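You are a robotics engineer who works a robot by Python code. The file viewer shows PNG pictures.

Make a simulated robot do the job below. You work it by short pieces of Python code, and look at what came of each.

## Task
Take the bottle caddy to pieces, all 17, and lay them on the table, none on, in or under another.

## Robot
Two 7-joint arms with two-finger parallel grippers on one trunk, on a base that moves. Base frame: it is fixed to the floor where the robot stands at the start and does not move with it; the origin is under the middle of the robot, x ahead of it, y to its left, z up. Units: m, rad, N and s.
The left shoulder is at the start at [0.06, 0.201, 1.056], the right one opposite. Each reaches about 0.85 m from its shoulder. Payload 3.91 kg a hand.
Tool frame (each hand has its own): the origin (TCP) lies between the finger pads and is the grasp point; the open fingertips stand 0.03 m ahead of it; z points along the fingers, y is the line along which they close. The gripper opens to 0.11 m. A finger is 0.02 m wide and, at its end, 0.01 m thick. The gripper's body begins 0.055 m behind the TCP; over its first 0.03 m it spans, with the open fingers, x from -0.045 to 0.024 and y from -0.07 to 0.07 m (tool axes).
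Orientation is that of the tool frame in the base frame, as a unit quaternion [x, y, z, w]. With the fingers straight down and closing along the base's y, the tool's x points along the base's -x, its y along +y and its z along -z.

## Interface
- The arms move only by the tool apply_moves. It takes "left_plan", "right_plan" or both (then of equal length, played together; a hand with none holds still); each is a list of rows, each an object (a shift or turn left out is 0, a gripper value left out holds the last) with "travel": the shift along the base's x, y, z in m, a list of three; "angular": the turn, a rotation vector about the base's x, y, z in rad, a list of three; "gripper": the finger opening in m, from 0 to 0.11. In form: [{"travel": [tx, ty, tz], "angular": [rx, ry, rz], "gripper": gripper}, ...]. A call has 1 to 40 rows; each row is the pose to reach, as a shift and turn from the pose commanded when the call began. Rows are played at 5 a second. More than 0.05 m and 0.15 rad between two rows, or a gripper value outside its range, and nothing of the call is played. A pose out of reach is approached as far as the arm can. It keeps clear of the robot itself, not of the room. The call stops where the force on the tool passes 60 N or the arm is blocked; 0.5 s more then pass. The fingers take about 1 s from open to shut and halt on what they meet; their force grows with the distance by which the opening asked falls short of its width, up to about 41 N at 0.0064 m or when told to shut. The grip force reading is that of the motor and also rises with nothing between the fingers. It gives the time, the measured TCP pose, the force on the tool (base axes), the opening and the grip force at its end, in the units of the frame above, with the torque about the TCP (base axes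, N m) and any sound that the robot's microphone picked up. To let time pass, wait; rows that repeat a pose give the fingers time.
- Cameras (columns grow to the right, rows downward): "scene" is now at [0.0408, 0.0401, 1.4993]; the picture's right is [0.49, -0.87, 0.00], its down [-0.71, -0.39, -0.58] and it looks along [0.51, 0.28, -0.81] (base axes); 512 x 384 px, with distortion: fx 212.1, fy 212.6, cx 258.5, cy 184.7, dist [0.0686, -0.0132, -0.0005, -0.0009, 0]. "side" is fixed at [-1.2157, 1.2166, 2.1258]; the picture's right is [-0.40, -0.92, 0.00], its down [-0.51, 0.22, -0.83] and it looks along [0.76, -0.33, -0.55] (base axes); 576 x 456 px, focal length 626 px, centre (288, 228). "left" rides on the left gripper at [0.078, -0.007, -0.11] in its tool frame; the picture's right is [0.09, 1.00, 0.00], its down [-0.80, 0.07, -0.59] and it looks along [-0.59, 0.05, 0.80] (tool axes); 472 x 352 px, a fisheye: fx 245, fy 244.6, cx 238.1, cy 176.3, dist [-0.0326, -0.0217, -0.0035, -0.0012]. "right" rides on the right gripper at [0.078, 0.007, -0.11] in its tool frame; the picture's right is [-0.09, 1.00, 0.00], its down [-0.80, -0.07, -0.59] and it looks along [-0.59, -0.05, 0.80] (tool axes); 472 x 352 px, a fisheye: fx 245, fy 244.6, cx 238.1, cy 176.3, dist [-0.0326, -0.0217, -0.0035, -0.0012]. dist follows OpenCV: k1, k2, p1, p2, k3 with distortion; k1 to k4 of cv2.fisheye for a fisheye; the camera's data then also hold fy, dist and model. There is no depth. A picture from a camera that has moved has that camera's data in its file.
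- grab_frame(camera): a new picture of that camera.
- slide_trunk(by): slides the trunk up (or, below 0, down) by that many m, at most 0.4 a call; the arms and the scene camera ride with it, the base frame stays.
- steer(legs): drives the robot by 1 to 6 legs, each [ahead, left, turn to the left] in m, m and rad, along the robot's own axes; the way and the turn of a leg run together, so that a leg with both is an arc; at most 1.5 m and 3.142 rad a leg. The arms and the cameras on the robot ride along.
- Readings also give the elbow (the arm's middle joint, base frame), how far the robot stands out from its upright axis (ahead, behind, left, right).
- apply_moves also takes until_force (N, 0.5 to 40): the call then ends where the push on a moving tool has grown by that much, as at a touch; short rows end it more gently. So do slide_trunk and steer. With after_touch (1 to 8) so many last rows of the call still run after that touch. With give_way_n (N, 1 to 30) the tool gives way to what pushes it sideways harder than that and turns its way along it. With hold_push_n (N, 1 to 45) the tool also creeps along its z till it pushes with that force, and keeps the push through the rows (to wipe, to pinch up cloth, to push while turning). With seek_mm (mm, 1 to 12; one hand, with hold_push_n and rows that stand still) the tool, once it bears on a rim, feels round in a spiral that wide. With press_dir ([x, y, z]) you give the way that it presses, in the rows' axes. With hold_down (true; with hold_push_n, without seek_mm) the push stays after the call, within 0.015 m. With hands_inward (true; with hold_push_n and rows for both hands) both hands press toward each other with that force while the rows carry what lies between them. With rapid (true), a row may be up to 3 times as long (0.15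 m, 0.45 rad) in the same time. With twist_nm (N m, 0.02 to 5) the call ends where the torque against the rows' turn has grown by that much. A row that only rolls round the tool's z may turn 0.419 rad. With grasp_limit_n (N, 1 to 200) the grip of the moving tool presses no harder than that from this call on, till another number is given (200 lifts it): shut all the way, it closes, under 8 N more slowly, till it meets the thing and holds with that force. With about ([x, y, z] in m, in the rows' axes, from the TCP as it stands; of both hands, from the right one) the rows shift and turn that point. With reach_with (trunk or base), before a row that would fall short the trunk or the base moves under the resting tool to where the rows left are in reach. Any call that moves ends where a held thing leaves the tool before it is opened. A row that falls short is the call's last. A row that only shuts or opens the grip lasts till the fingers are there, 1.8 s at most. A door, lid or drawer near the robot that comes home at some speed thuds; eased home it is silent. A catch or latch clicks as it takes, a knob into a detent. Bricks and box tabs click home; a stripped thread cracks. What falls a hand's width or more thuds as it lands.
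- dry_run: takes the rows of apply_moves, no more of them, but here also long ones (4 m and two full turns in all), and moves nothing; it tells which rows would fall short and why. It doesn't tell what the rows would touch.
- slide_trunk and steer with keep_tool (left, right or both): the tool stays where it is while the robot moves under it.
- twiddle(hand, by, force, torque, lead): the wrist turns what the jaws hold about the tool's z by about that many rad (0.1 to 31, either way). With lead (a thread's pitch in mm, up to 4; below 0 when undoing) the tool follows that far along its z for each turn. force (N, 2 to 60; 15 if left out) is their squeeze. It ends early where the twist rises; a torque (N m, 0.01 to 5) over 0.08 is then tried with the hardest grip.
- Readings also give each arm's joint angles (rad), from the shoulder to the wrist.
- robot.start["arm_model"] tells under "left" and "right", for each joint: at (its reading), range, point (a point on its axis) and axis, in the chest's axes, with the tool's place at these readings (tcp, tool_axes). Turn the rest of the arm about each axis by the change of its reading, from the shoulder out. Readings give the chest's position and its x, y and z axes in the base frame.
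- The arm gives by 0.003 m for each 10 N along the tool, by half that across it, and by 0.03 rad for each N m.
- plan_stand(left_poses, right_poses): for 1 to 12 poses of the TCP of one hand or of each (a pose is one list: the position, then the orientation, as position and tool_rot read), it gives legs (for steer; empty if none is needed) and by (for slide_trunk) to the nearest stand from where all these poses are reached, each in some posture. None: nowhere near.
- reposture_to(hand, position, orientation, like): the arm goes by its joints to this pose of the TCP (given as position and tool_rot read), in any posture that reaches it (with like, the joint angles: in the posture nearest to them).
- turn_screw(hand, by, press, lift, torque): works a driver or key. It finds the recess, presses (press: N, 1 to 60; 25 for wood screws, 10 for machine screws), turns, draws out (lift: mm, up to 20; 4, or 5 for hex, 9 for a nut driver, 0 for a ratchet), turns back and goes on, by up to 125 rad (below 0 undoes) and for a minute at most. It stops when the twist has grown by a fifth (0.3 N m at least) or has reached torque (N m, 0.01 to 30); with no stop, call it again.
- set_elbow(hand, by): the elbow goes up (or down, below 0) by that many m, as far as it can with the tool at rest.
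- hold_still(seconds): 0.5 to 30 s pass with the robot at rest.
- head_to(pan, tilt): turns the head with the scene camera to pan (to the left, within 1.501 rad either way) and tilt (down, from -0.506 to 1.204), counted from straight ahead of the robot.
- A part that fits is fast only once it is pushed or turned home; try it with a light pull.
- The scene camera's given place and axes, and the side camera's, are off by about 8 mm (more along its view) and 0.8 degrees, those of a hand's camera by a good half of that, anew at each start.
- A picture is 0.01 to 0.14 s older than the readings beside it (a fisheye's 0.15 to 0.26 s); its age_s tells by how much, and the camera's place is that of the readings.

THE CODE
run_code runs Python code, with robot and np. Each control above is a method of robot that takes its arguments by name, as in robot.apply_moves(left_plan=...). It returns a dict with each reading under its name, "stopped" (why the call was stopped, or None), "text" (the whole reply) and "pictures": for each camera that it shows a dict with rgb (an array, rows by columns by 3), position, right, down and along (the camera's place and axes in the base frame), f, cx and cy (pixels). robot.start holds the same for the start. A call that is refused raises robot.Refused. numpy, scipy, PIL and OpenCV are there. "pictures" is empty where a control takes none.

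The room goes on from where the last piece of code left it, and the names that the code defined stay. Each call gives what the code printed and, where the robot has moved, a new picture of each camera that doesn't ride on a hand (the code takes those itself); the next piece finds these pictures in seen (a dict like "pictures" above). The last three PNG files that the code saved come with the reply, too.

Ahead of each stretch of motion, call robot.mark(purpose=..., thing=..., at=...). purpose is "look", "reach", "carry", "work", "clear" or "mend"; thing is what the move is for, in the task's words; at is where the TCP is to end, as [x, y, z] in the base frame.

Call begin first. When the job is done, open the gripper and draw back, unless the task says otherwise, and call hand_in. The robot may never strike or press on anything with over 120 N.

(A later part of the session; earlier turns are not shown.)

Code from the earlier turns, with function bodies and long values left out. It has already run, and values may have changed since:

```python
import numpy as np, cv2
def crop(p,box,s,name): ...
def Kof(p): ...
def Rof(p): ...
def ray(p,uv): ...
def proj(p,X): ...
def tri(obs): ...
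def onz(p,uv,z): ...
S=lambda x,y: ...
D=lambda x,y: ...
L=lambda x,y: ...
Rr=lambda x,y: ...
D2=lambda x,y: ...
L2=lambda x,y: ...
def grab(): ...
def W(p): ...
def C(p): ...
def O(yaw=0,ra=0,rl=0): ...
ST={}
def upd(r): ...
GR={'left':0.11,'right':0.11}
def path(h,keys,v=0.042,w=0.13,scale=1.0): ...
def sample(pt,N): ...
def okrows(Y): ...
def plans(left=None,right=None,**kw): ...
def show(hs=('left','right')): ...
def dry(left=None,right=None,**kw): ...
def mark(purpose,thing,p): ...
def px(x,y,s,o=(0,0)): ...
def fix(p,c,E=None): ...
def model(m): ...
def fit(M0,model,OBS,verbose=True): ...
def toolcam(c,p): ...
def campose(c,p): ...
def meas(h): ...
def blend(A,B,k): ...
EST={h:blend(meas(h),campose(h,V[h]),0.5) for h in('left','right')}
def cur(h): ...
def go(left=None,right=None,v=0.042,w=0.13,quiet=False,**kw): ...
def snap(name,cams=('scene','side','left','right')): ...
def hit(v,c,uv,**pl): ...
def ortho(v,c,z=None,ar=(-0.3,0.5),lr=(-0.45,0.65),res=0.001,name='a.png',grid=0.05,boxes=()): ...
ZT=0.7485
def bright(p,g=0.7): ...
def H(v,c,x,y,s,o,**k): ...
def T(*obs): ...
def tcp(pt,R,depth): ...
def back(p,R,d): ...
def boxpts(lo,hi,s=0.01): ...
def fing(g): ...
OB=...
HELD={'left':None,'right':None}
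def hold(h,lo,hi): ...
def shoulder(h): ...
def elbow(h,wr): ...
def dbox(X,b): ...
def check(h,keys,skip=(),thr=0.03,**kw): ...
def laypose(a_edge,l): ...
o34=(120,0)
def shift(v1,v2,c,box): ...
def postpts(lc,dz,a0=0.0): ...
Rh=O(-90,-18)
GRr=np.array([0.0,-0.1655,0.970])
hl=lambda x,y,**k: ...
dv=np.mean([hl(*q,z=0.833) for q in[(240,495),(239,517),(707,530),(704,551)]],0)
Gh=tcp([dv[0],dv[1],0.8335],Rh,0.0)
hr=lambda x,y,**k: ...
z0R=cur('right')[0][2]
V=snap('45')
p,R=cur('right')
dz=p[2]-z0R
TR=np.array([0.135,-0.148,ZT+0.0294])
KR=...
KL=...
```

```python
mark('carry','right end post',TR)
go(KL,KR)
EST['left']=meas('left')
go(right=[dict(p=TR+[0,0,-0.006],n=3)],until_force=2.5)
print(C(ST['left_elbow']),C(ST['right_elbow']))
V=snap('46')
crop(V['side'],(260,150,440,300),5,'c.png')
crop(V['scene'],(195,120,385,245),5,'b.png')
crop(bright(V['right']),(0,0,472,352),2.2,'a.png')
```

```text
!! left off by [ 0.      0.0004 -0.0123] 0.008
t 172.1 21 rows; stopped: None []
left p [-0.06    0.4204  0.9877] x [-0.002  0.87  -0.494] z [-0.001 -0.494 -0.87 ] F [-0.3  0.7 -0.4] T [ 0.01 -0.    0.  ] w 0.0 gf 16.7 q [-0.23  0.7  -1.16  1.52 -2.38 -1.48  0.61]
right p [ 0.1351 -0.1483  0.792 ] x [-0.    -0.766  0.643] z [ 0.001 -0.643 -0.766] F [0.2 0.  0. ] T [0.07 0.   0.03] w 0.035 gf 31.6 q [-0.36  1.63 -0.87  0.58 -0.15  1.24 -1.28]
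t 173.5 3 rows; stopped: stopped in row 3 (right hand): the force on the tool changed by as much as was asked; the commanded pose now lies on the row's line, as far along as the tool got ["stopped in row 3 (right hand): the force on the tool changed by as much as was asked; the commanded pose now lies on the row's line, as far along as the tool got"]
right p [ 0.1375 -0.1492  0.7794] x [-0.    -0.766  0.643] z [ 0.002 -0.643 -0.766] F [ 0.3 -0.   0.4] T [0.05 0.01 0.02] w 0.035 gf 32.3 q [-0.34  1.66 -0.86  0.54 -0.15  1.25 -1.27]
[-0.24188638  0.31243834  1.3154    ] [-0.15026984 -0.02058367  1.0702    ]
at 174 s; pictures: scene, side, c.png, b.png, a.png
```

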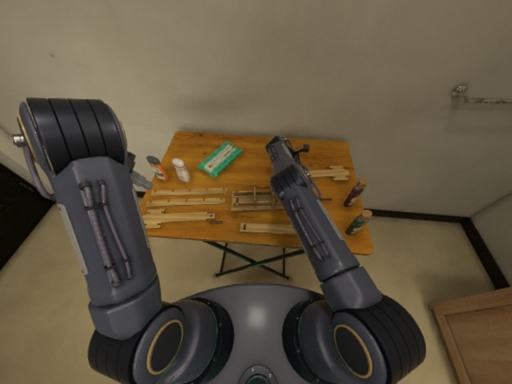

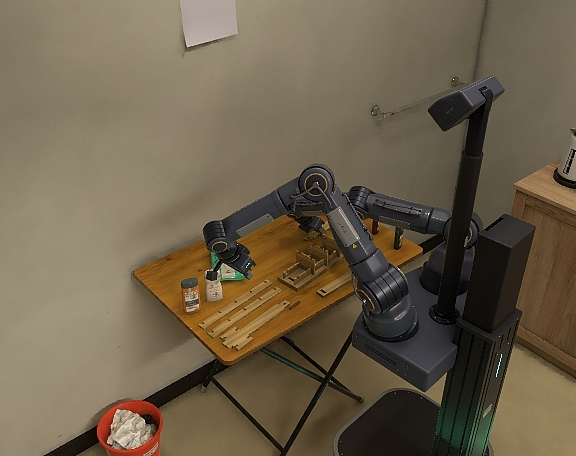

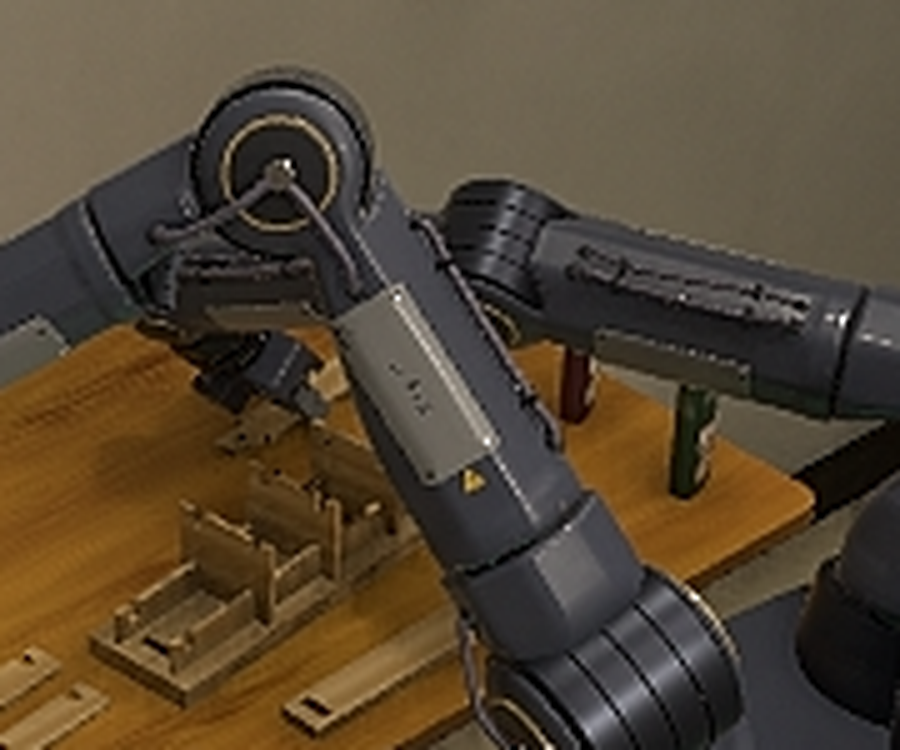

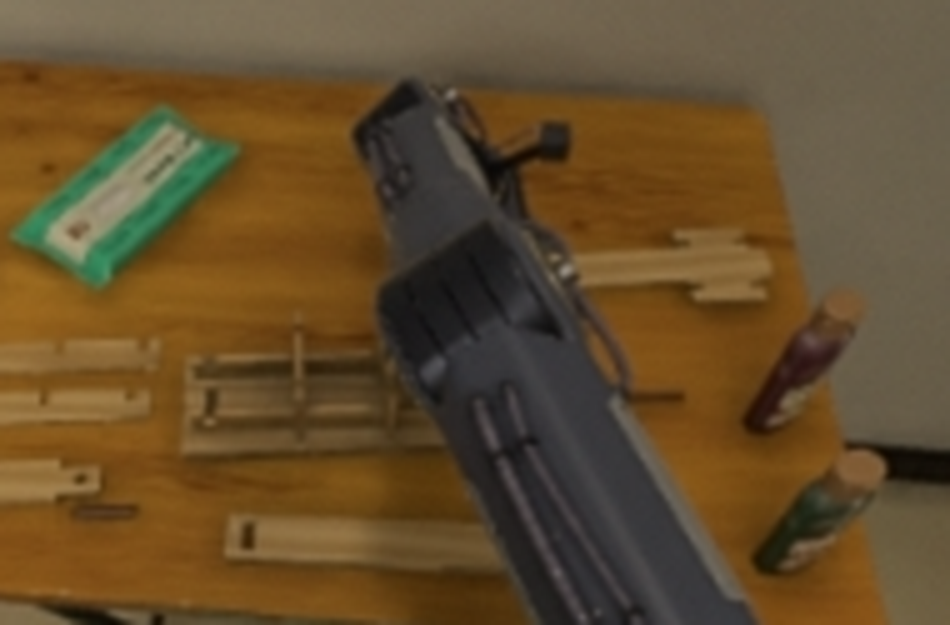

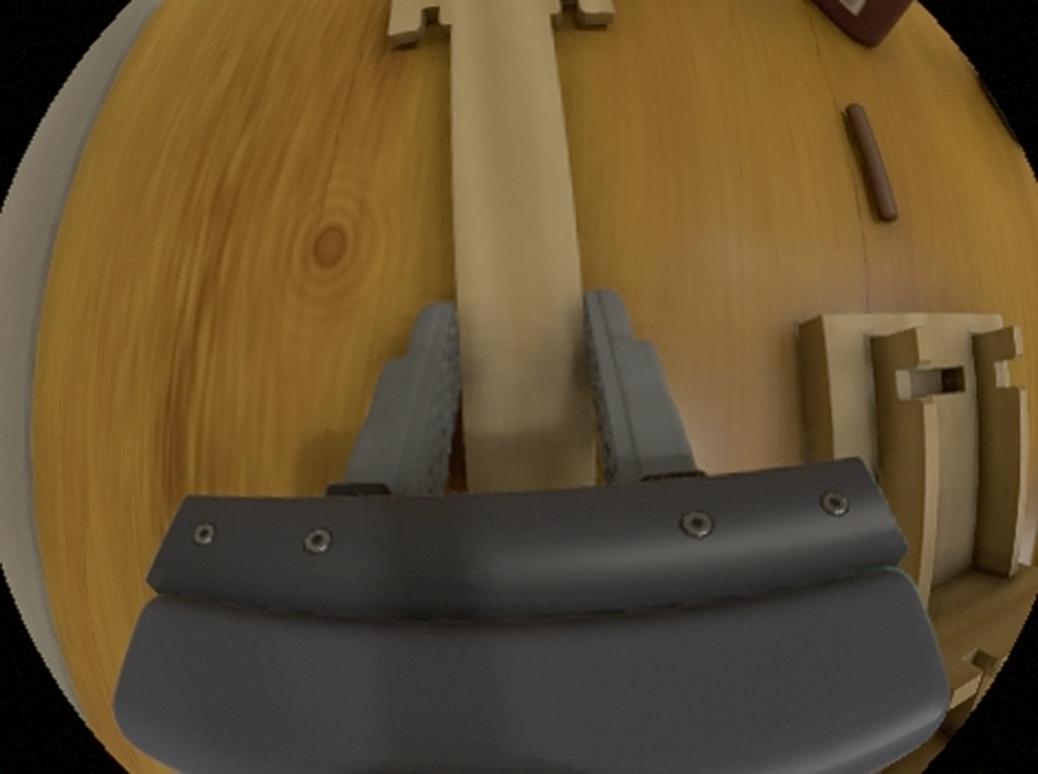

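```python
mark('clear','right end post',TR+[0,0,0.05])
GR['right']=0.0355; HELD['right']=None
go(right=[dict(d=[0,0,0.0005],g=0.056,n=2)],quiet=True)
OB['postRflat']=([0.094,-0.372,ZT],[0.18,-0.08,0.756])
Rd=O(90,-50)
def dgrip(a,lc): return np.array([a,lc-0.0028-0.003+0.0294,0.83])
Gd=dgrip(0.001,0.0725)
K=[dict(d=[-0.005,0.01,0.05],n=2),dict(p=[0.06,-0.02,0.905],g=0.095),dict(p=back(Gd,Rd,0.02)+[0,0,0.035],R=Rd,g=0.105)]
check('right',K+[dict(p=Gd,n=3)])
mark('reach','left divider',Gd)
go(right=K)
V=snap('47')
crop(bright(V['right']),(60,0,420,230),3,'a.png')
crop(V['scene'],(195,120,385,245),5,'b.png')
```

```text
t 174.4 2 rows; stopped: None []
right rows~14 maxD 0.628 {'fing-postRflat': (-0.003, 0.02), 'fing-table': (0.002, 0.0), 'fing-fence': (0.008, 0.93), 'body-fence': (0.018, 0.11), 'fing-low': (0.023, 1.0)}
!! right off by [-0.002   0.0042 -0.0025] 0.006
t 177.6 12 rows; stopped: None []
right p [-0.001   0.1157  0.8754] x [ 0.006 -0.642  0.766] z [-0.001 -0.766 -0.642] F [ 0.7  0.  -0.2] T [-0.01 -0.02  0.04] w 0.1045 gf 0.1 q [-0.92  1.66 -0.79  0.67 -0.13  1.68 -0.97]
at 178 s; pictures: scene, side, a.png, b.png
```

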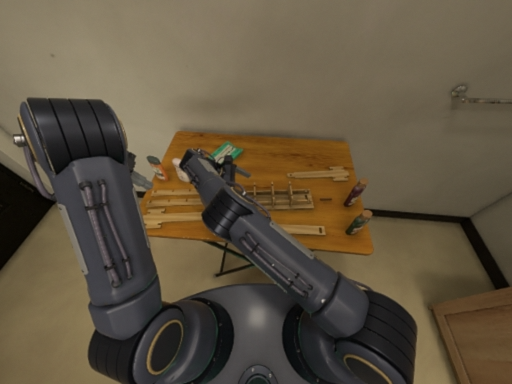

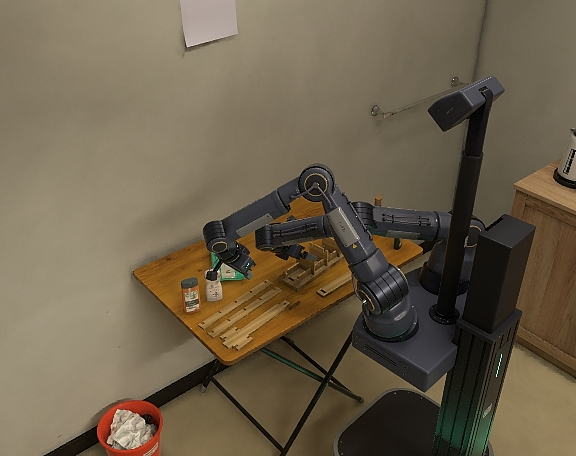

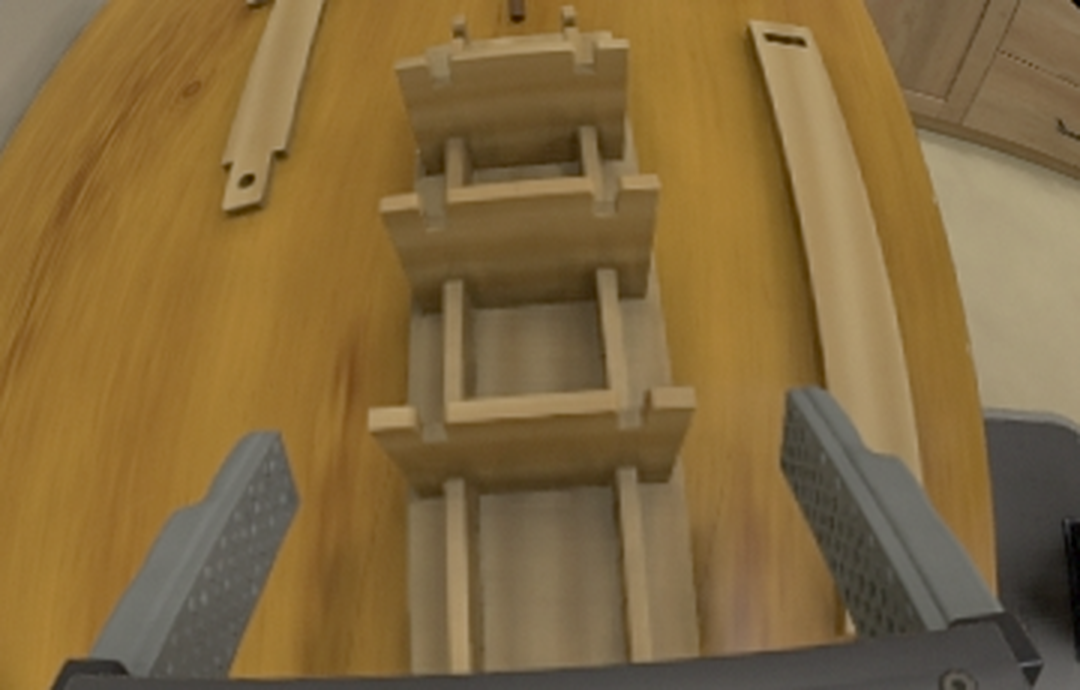

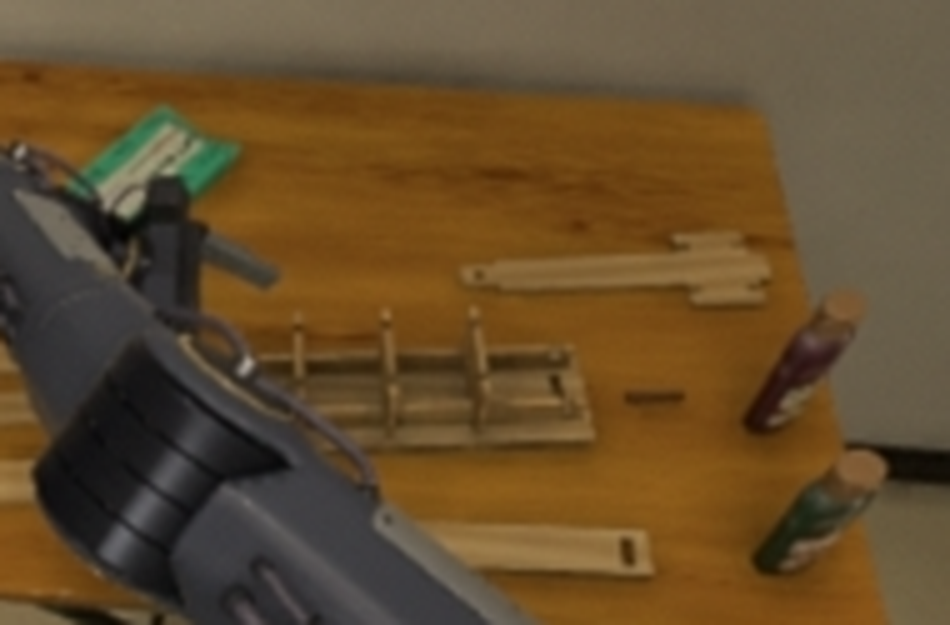

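```python
o47=(60,0)
hr=lambda x,y,**k:H('47','right',x,y,3,o47,**k)
pts=[hr(*q,z=0.833) for q in[(370,410),(370,432),(693,388),(695,408)]]; print(pts)
print([hr(*q,z=0.833) for q in[(380,198),(381,213),(658,175),(659,189),(396,62),(397,72),(627,39),(628,49)]])
print('bottom',[hr(*q,z=0.7667) for q in[(422,498),(668,481),(540,490)]])
dv=np.mean(pts,0); Gd=dgrip(dv[0],dv[1]); print(Gd); show()
```

```text
[array([0.0413, 0.0697, 0.833 ]), array([0.0411, 0.0759, 0.833 ]), array([-0.041 ,  0.0704,  0.833 ]), array([-0.0408,  0.0759,  0.833 ])]
[array([ 0.042 , -0.0019,  0.833 ]), array([0.0413, 0.0044, 0.833 ]), array([-0.0415, -0.0014,  0.833 ]), array([-0.0409,  0.0043,  0.833 ]), array([ 0.0415, -0.0717,  0.833 ]), array([ 0.0406, -0.0651,  0.833 ]), array([-0.0414, -0.073 ,  0.833 ]), array([-0.0409, -0.0665,  0.833 ])]
bottom [array([0.0419, 0.0742, 0.7667]), array([-0.0411,  0.0742,  0.7667]), array([0.0019, 0.0744, 0.7667])]
[1.5000e-04 9.6575e-02 8.3000e-01]
left p [-0.0601  0.4206  0.987 ] x [-0.002  0.869 -0.494] z [-0.    -0.494 -0.869] F [ 0.3  0.3 -1.1] T [ 0.01 -0.01  0.02] w 0.0 gf 16.7 q [-0.23  0.7  -1.16  1.52 -2.38 -1.48  0.61]
right p [-0.0012  0.1156  0.8756] x [ 0.006 -0.642  0.767] z [-0.001 -0.767 -0.642] F [ 0.7  0.  -0.2] T [-0.01 -0.02  0.04] w 0.1045 gf 0.1 q [-0.92  1.66 -0.79  0.67 -0.13  1.68 -0.97]
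at 178 s; pictures: none, as the robot has not moved
```

```python
go(right=[dict(p=Gd,R=Rd,n=3)])
go(right=[dict(g=0.0,n=1)],grasp_limit_n=28)
if 0.078<ST['right_grip_width']<0.086:
    mark('work','left divider',Gd+[0,0,0.035])
    go(right=[dict(d=[0,0,0.018],n=3)],until_force=4)
V=snap('48')
crop(bright(V['right']),(60,0,420,230),3,'a.png')
crop(V['scene'],(215,150,345,225),8,'b.png')
crop(V['side'],(260,210,370,300),8,'c.png')
```

```text
t 178.5 3 rows; stopped: None []
right p [-1.000e-04  9.570e-02  8.303e-01] x [-0.002 -0.642  0.767] z [-0.002 -0.767 -0.642] F [ 0.1 -0.1 -0.3] T [ 0.02 -0.02 -0.02] w 0.1045 gf 0.0 q [-0.91  1.72 -0.83  0.72 -0.09  1.58 -0.95]
t 180.5 1 rows; stopped: None []
right p [-2.000e-04  9.510e-02  8.302e-01] x [-0.003 -0.642  0.767] z [-0.001 -0.767 -0.642] F [-0.1 -0.6 -0.4] T [-0.04 -0.06  0.01] w 0.0831 gf 23.7 q [-0.91  1.71 -0.82  0.73 -0.09  1.57 -0.95]
t 181.7 3 rows; stopped: None []
right p [3.000e-04 9.450e-02 8.481e-01] x [-0.004 -0.642  0.767] z [-0.002 -0.767 -0.642] F [-0.8  0.1  0.5] T [ 0.01 -0.03 -0.01] w 0.0831 gf 23.1 q [-0.92  1.68 -0.82  0.74 -0.1   1.58 -0.96]
at 182 s; pictures: scene, side, a.png, b.png, c.png
```

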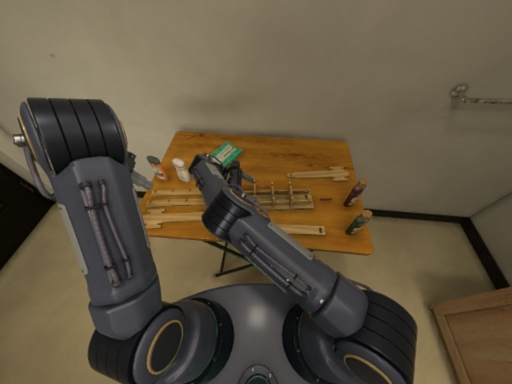

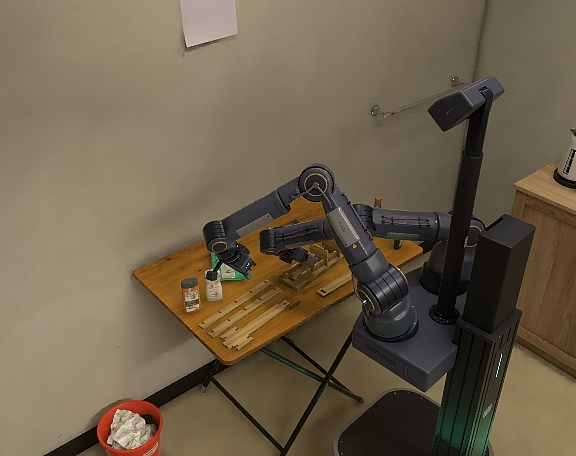

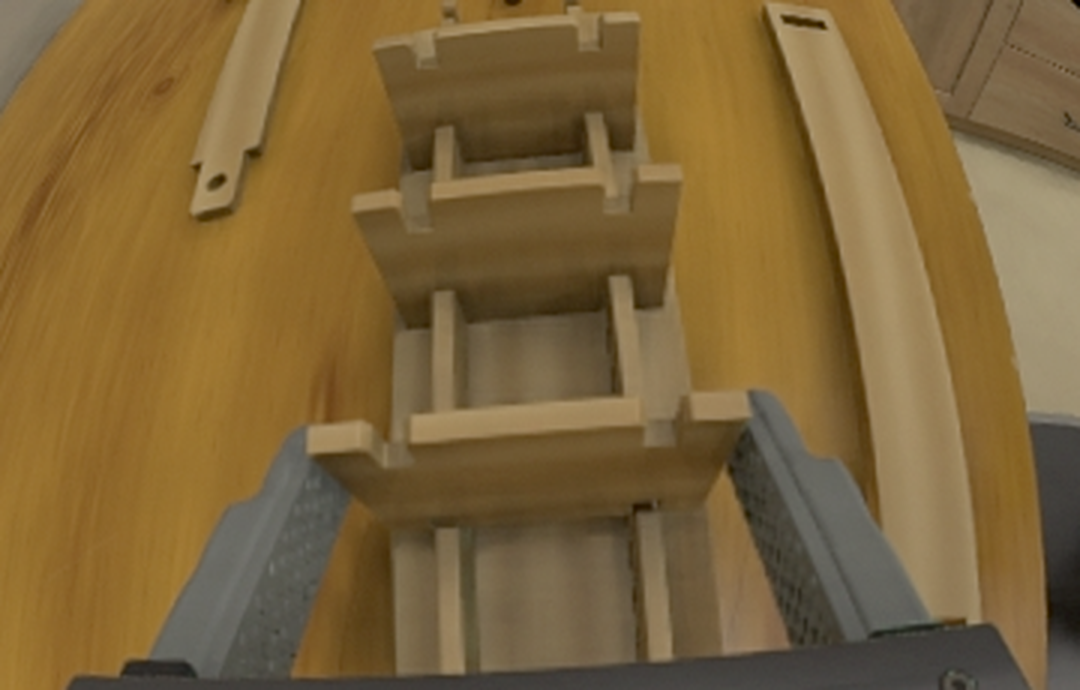

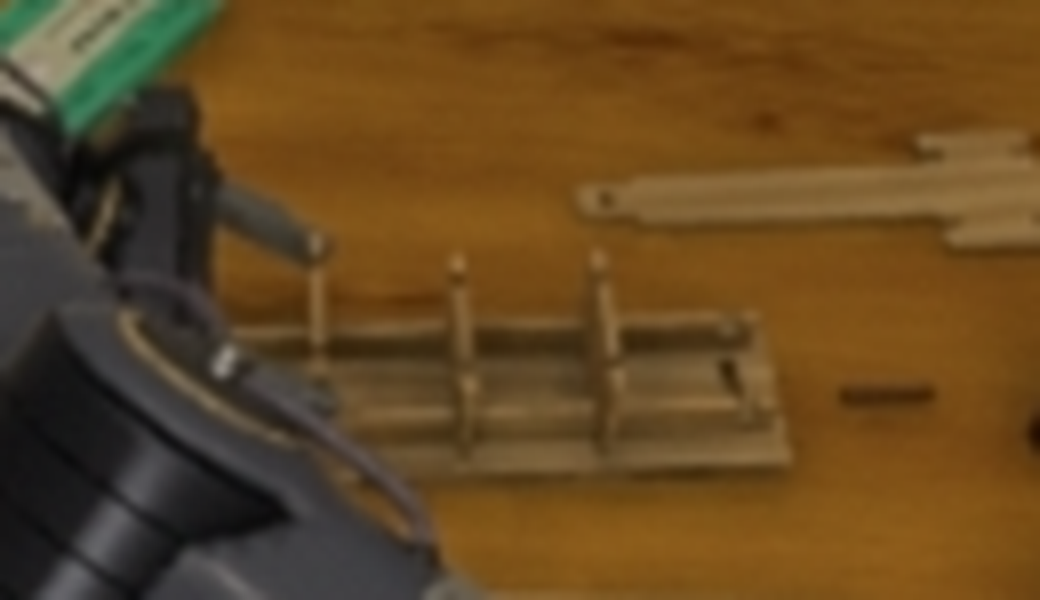

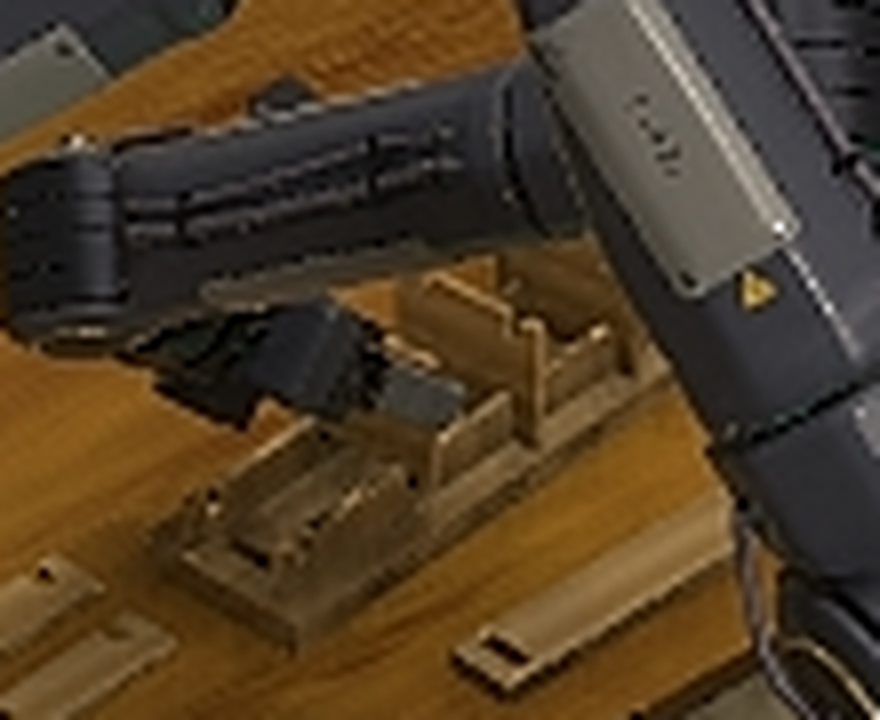

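```python
def holddiv(lc,a0=0.0):
    p,R=cur('right'); dz=p[2]-0.83
    HELD['right']=R.inv().apply(boxpts([a0-0.042,lc-0.003,0.7667+dz],[a0+0.042,lc+0.003,0.833+dz])-p)
holddiv(0.072)
OB['fence']=([-0.042,-0.076,0.76],[0.045,0.005,0.834])
Rpl=O(90,40)
TD=np.array([0.134,0.135,ZT+0.0294])
K=[dict(d=[0,0,0.026],n=2),dict(p=[0.035,0.11,0.895],R=O(90,-8)),dict(p=[0.115,0.132,0.86],R=O(90,33)),dict(p=TD+[0,0,0.014],R=Rpl)]
check('right',K); dry(right=K)
```

```text
right rows~19 maxD 0.628 {'fing-wipes': (-0.013, 1.0), 'held-low': (-0.01, 0.0), 'held-wipes': (-0.008, 1.0), 'fing-table': (0.014, 1.0), 'held-slat1': (0.018, 1.0), 'held-table': (0.018, 1.0), 'held-base': (0.018, 0.0), 'fing-low': (0.026, 0.0)}
20 rows; every row is in reach
at 182 s; pictures: scene, side
```

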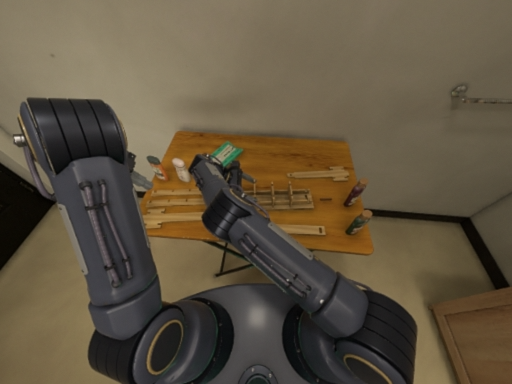

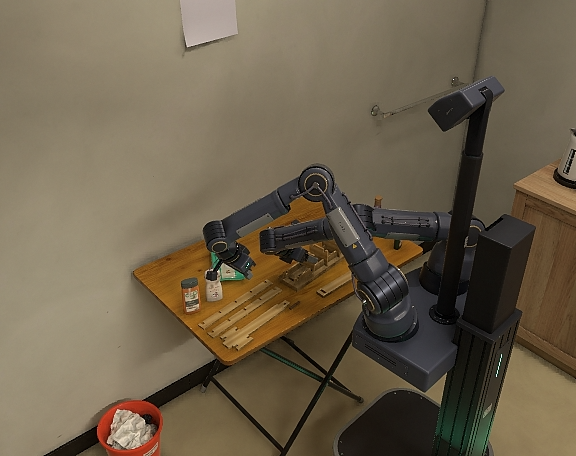

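```python
OB['wipes']=([0.125,0.225,ZT],[0.38,0.34,0.775]); OB['wipes2']=([0.17,0.195,ZT],[0.38,0.34,0.775]); OB['wipes3']=([0.21,0.16,ZT],[0.38,0.34,0.775]); OB['wipes4']=([0.26,0.12,ZT],[0.38,0.34,0.775])
TD=np.array([0.133,0.121,ZT+0.0294])
K=[dict(d=[0,0,0.026],n=2),dict(p=[0.035,0.105,0.895],R=O(90,-8)),dict(p=[0.113,0.119,0.86],R=O(90,33)),dict(p=TD+[0,0,0.014],R=Rpl)]
check('right',K)
mark('carry','left divider',TD)
go(right=K)
V=snap('49',('right','scene'))
crop(bright(V['right']),(0,0,472,352),2.2,'a.png')
crop(V['scene'],(195,120,385,245),5,'b.png')
```

```text
right rows~19 maxD 0.624 {'held-low': (-0.01, 0.0), 'held-wipes2': (0.011, 1.0), 'fing-table': (0.014, 1.0), 'held-table': (0.018, 1.0), 'held-slat1': (0.018, 1.0), 'held-base': (0.018, 0.0), 'fing-low': (0.026, 0.0)}
t 186.2 20 rows; stopped: None []
right p [0.1332 0.1209 0.7922] x [ 0.001 -0.766 -0.643] z [ 0.001  0.643 -0.766] F [ 0.6  0.1 -0.4] T [0.03 0.01 0.02] w 0.0831 gf 22.7 q [-0.18  1.53 -0.12  0.59  0.55  1.05 -1.71]
at 186 s; pictures: scene, side, a.png, b.png
```

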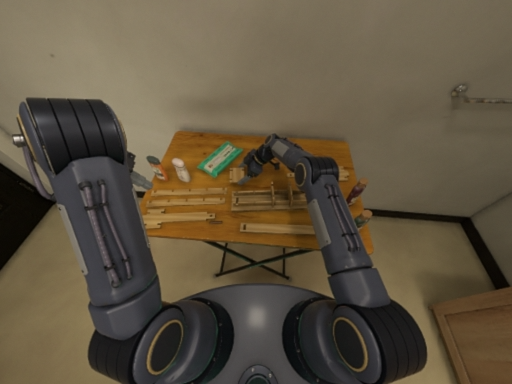

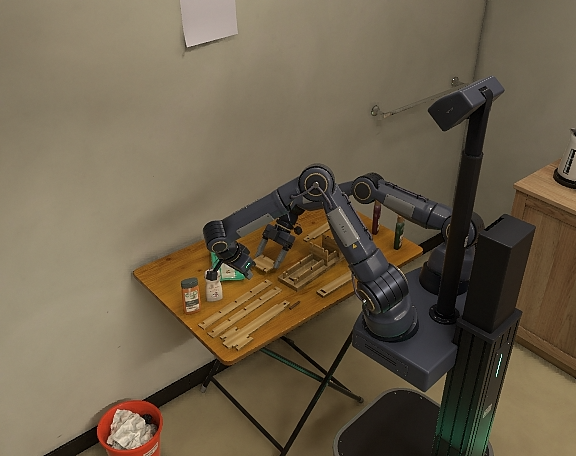

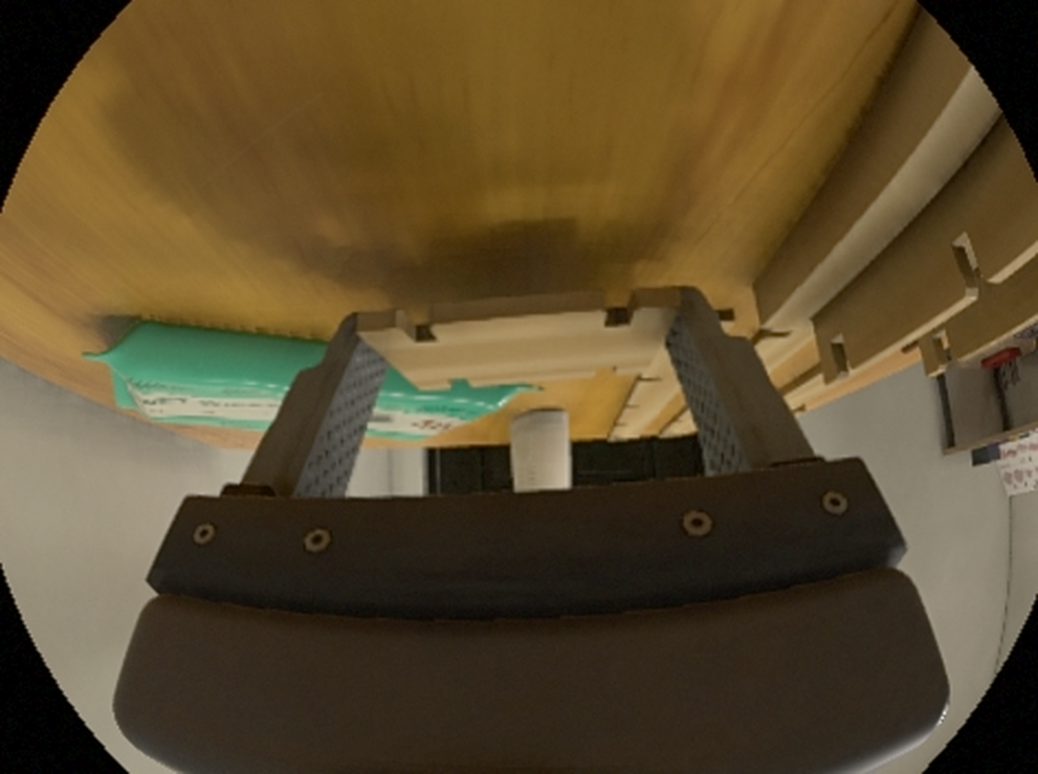

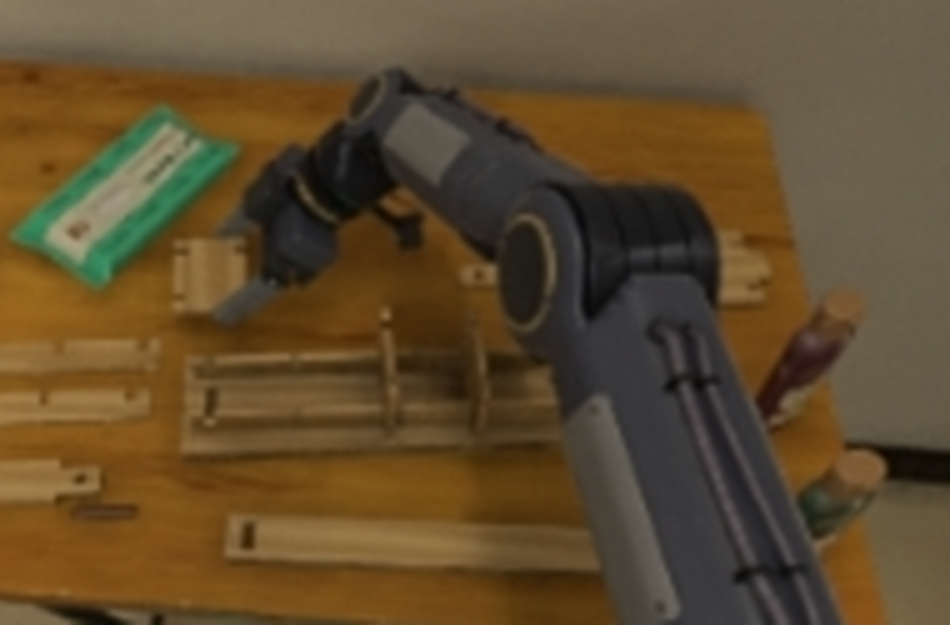

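```python
def setdiv(TD,name):
    go(right=[dict(p=TD+[0,0,-0.006],n=3)],until_force=2.5)
    assert abs(cur('right')[0][2]-TD[2])<0.007
    mark('clear',name,TD+[0,0,0.05])
    GR['right']=0.0835; HELD['right']=None
    go(right=[dict(d=[0,0,0.0005],g=0.102,n=2)],quiet=True)
setdiv(TD,'left divider')
OB['divL']=([0.09,0.117,ZT],[0.176,0.186,0.755])
Gd=dgrip(0.0,0.0013)
K=[dict(d=[-0.003,-0.005,0.05],n=2),dict(p=[0.075,0.085,0.895],R=O(90,8),g=0.105),dict(p=back(Gd,Rd,0.02)+[0,0,0.035],R=Rd)]
check('right',K+[dict(p=Gd,n=3)])
mark('reach','middle divider',Gd)
go(right=K)
V=snap('50')
crop(bright(V['right']),(60,0,420,230),3,'a.png')
crop(V['side'],(200,190,380,320),5,'b.png')
```

```text
t 187.7 3 rows; stopped: stopped in row 3 (right hand): the force on the tool changed by as much as was asked; the commanded pose now lies on the row's line, as far along as the tool got ["stopped in row 3 (right hand): the force on the tool changed by as much as was asked; the commanded pose now lies on the row's line, as far along as the tool got"]
right p [0.1336 0.1193 0.7793] x [ 0.004 -0.765 -0.643] z [ 0.001  0.643 -0.765] F [ 0.4 -0.2  1.8] T [-0.01  0.06  0.  ] w 0.0831 gf 23.4 q [-0.17  1.56 -0.11  0.56  0.54  1.05 -1.72]
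t 189.0 2 rows; stopped: None []
right rows~21 maxD 0.627 {'fing-table': (0.002, 0.0), 'fing-divL': (0.007, 0.0), 'fing-fence': (0.007, 0.94), 'fing-base': (0.017, 0.0), 'fing-wipes3': (0.02, 0.0), 'fing-low': (0.023, 1.0), 'body-fence': (0.03, 0.0)}
t 193.1 19 rows; stopped: None []
right p [-0.      0.0406  0.8773] x [-0.    -0.644  0.765] z [ 0.002 -0.765 -0.644] F [-1.2 -0.8  0. ] T [-0.01  0.03  0.02] w 0.105 gf 0.0 q [-0.94  1.53 -0.81  1.   -0.17  1.43 -1.  ]
at 193 s; pictures: scene, side, a.png, b.png
```

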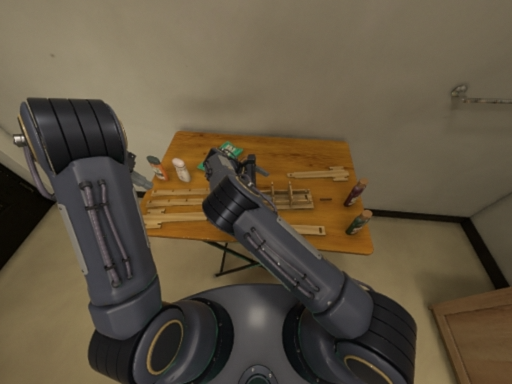

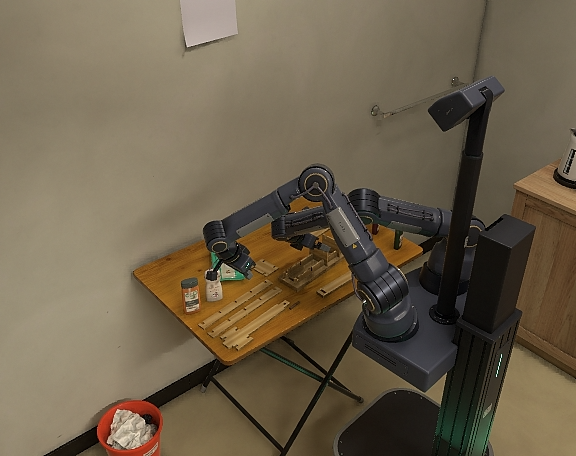

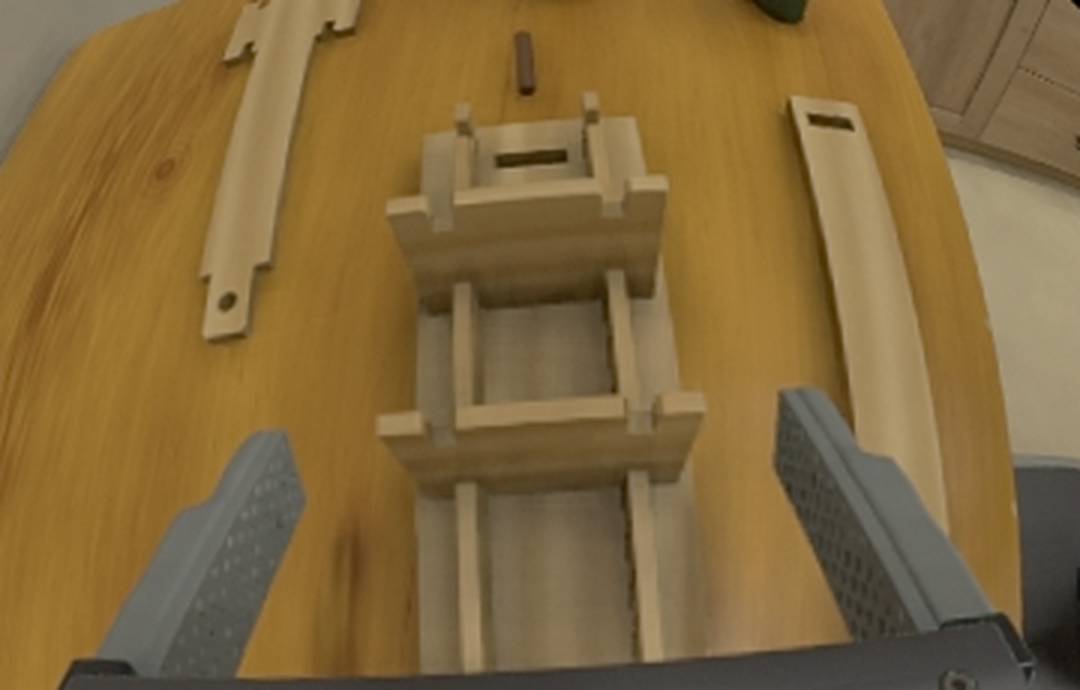

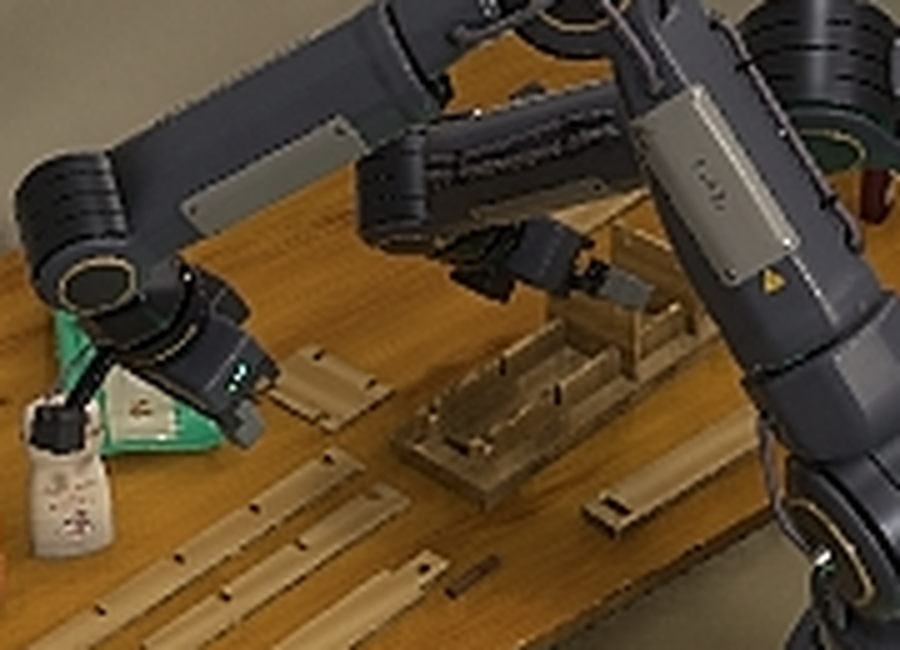

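```python
hr=lambda x,y,**k:H('50','right',x,y,3,o47,**k)
pts=[hr(*q,z=0.833) for q in[(377,417),(378,437),(703,392),(705,413)]]; print(pts)
print([hr(*q,z=0.833) for q in[(387,200),(388,214),(667,176),(668,191)]])
print('post top',hr(225,338,z=0.756))
dv=np.mean(pts,0); Gd=dgrip(dv[0],dv[1]); print(Gd)
go(right=[dict(p=Gd,R=Rd,n=3)])
go(right=[dict(g=0.0,n=1)],grasp_limit_n=28)
if 0.078<ST['right_grip_width']<0.086:
    mark('work','middle divider',Gd+[0,0,0.035])
    go(right=[dict(d=[0,0,0.018],n=3)],until_force=4)
V=snap('51')
crop(bright(V['right']),(60,0,420,230),3,'a.png')
crop(V['side'],(260,210,370,300),8,'c.png')
holddiv(dv[1],dv[0])
OB['fence']=([-0.042,-0.076,0.76],[0.045,-0.066,0.834])
TD=np.array([0.133,0.033,ZT+0.0294])
K=[dict(d=[0,0,0.026],n=2),dict(p=[0.045,0.03,0.89],R=O(90,-8)),dict(p=[0.118,0.032,0.85],R=O(90,31)),dict(p=TD+[0,0,0.014],R=Rpl)]
check('right',K); dry(right=K)
```

```text
[array([ 0.0413, -0.0036,  0.833 ]), array([0.041, 0.002, 0.833]), array([-0.0421, -0.0035,  0.833 ]), array([-0.0419,  0.0023,  0.833 ])]
[array([ 0.0415, -0.0766,  0.833 ]), array([ 0.0408, -0.0708,  0.833 ]), array([-0.043 , -0.0763,  0.833 ]), array([-0.0423, -0.0701,  0.833 ])]
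post top [ 0.1345 -0.0831  0.756 ]
[-4.25e-04  2.29e-02  8.30e-01]
t 194.2 3 rows; stopped: None []
right p [-4.000e-04  2.320e-02  8.296e-01] x [-0.    -0.643  0.766] z [ 0.    -0.766 -0.643] F [-0.2 -0.4 -1.1] T [ 0.05 -0.03 -0.01] w 0.105 gf 0.2 q [-0.9   1.6  -0.79  1.02 -0.18  1.34 -0.96]
t 196.7 1 rows; stopped: None []
right p [-1.000e-04  2.340e-02  8.297e-01] x [-0.    -0.643  0.766] z [-0.    -0.766 -0.643] F [ 0.1 -0.   2.7] T [-0.08  0.06 -0.01] w 0.0831 gf 24.2 q [-0.9   1.6  -0.79  1.02 -0.18  1.35 -0.96]
t 197.9 3 rows; stopped: None []
right p [0.     0.0236 0.8478] x [-0.    -0.643  0.766] z [ 0.    -0.766 -0.643] F [-0.6 -0.2  0. ] T [ 0.01  0.02 -0.02] w 0.0831 gf 24.0 q [-0.92  1.57 -0.82  1.04 -0.16  1.36 -0.99]
right rows~18 maxD 0.614 {'held-low': (-0.011, 0.0), 'fing-table': (0.014, 1.0), 'held-table': (0.016, 1.0), 'held-base': (0.018, 0.0), 'held-divL': (0.023, 1.0), 'fing-low': (0.026, 0.0), 'body-fence': (0.026, 1.0)}
19 rows; every row is in reach
at 198 s; pictures: scene, side, a.png, c.png
```

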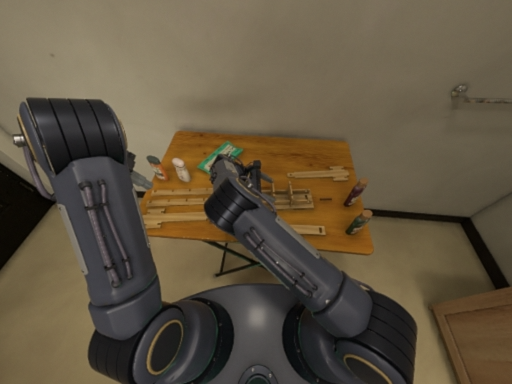

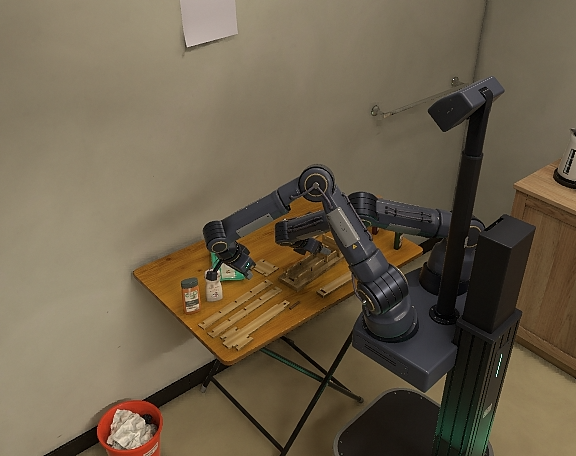

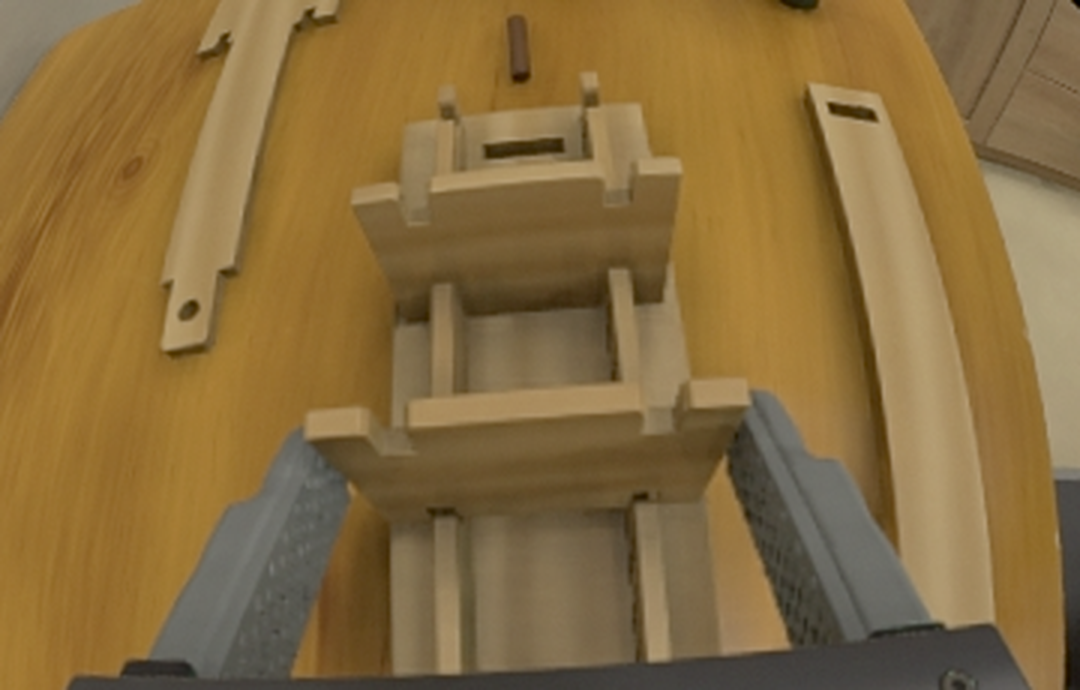

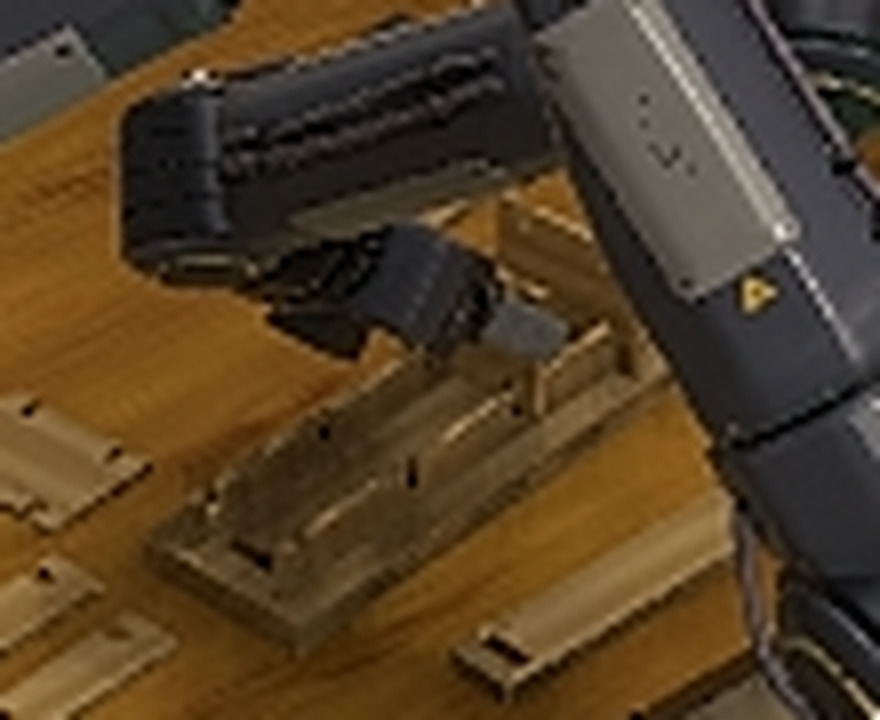

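```python
mark('carry','middle divider',TD)
go(right=K)
setdiv(TD,'middle divider')
OB['divM']=([0.09,0.029,ZT],[0.176,0.098,0.755])
Gd=dgrip(-0.0008,-0.073)
K=[dict(d=[-0.003,-0.005,0.05],n=2),dict(p=[0.075,0.005,0.895],R=O(90,8),g=0.105),dict(p=back(Gd,Rd,0.02)+[0,0,0.035],R=Rd)]
check('right',K+[dict(p=Gd,n=3)])
mark('reach','right divider',Gd)
go(right=K)
V=snap('52')
crop(bright(V['right']),(60,0,420,230),3,'a.png')
crop(V['side'],(200,190,380,320),5,'b.png')
```

```text
t 202.3 19 rows; stopped: None []
right p [0.1329 0.0331 0.7924] x [-0.001 -0.767 -0.641] z [-0.     0.641 -0.767] F [0.4 0.  0.2] T [-0.    0.02 -0.03] w 0.0831 gf 24.7 q [-0.04  1.44 -0.08  0.68  0.48  1.1  -1.81]
t 203.7 3 rows; stopped: stopped in row 3 (right hand): the force on the tool changed by as much as was asked; the commanded pose now lies on the row's line, as far along as the tool got ["stopped in row 3 (right hand): the force on the tool changed by as much as was asked; the commanded pose now lies on the row's line, as far along as the tool got"]
right p [0.1334 0.0324 0.7793] x [-0.003 -0.764 -0.645] z [-0.001  0.645 -0.764] F [ 0.6 -0.2  1.1] T [ 0.   -0.12 -0.01] w 0.0831 gf 24.3 q [-0.03  1.47 -0.07  0.65  0.47  1.09 -1.82]
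t 205.1 2 rows; stopped: None []
right rows~21 maxD 0.618 {'fing-table': (0.002, 0.0), 'fing-fence': (0.007, 0.94), 'fing-divM': (0.008, 0.0), 'fing-base': (0.016, 0.0), 'body-fence': (0.021, 0.0), 'fing-low': (0.022, 1.0)}
t 209.1 19 rows; stopped: None []
right p [-0.0018 -0.0339  0.8774] x [ 0.002 -0.643  0.766] z [-0.    -0.766 -0.643] F [ 0.2 -0.1 -0.6] T [-0.01  0.   -0.01] w 0.1048 gf 0.1 q [-0.9   1.43 -0.82  1.23 -0.26  1.24 -1.02]
at 209 s; pictures: scene, side, a.png, b.png
```

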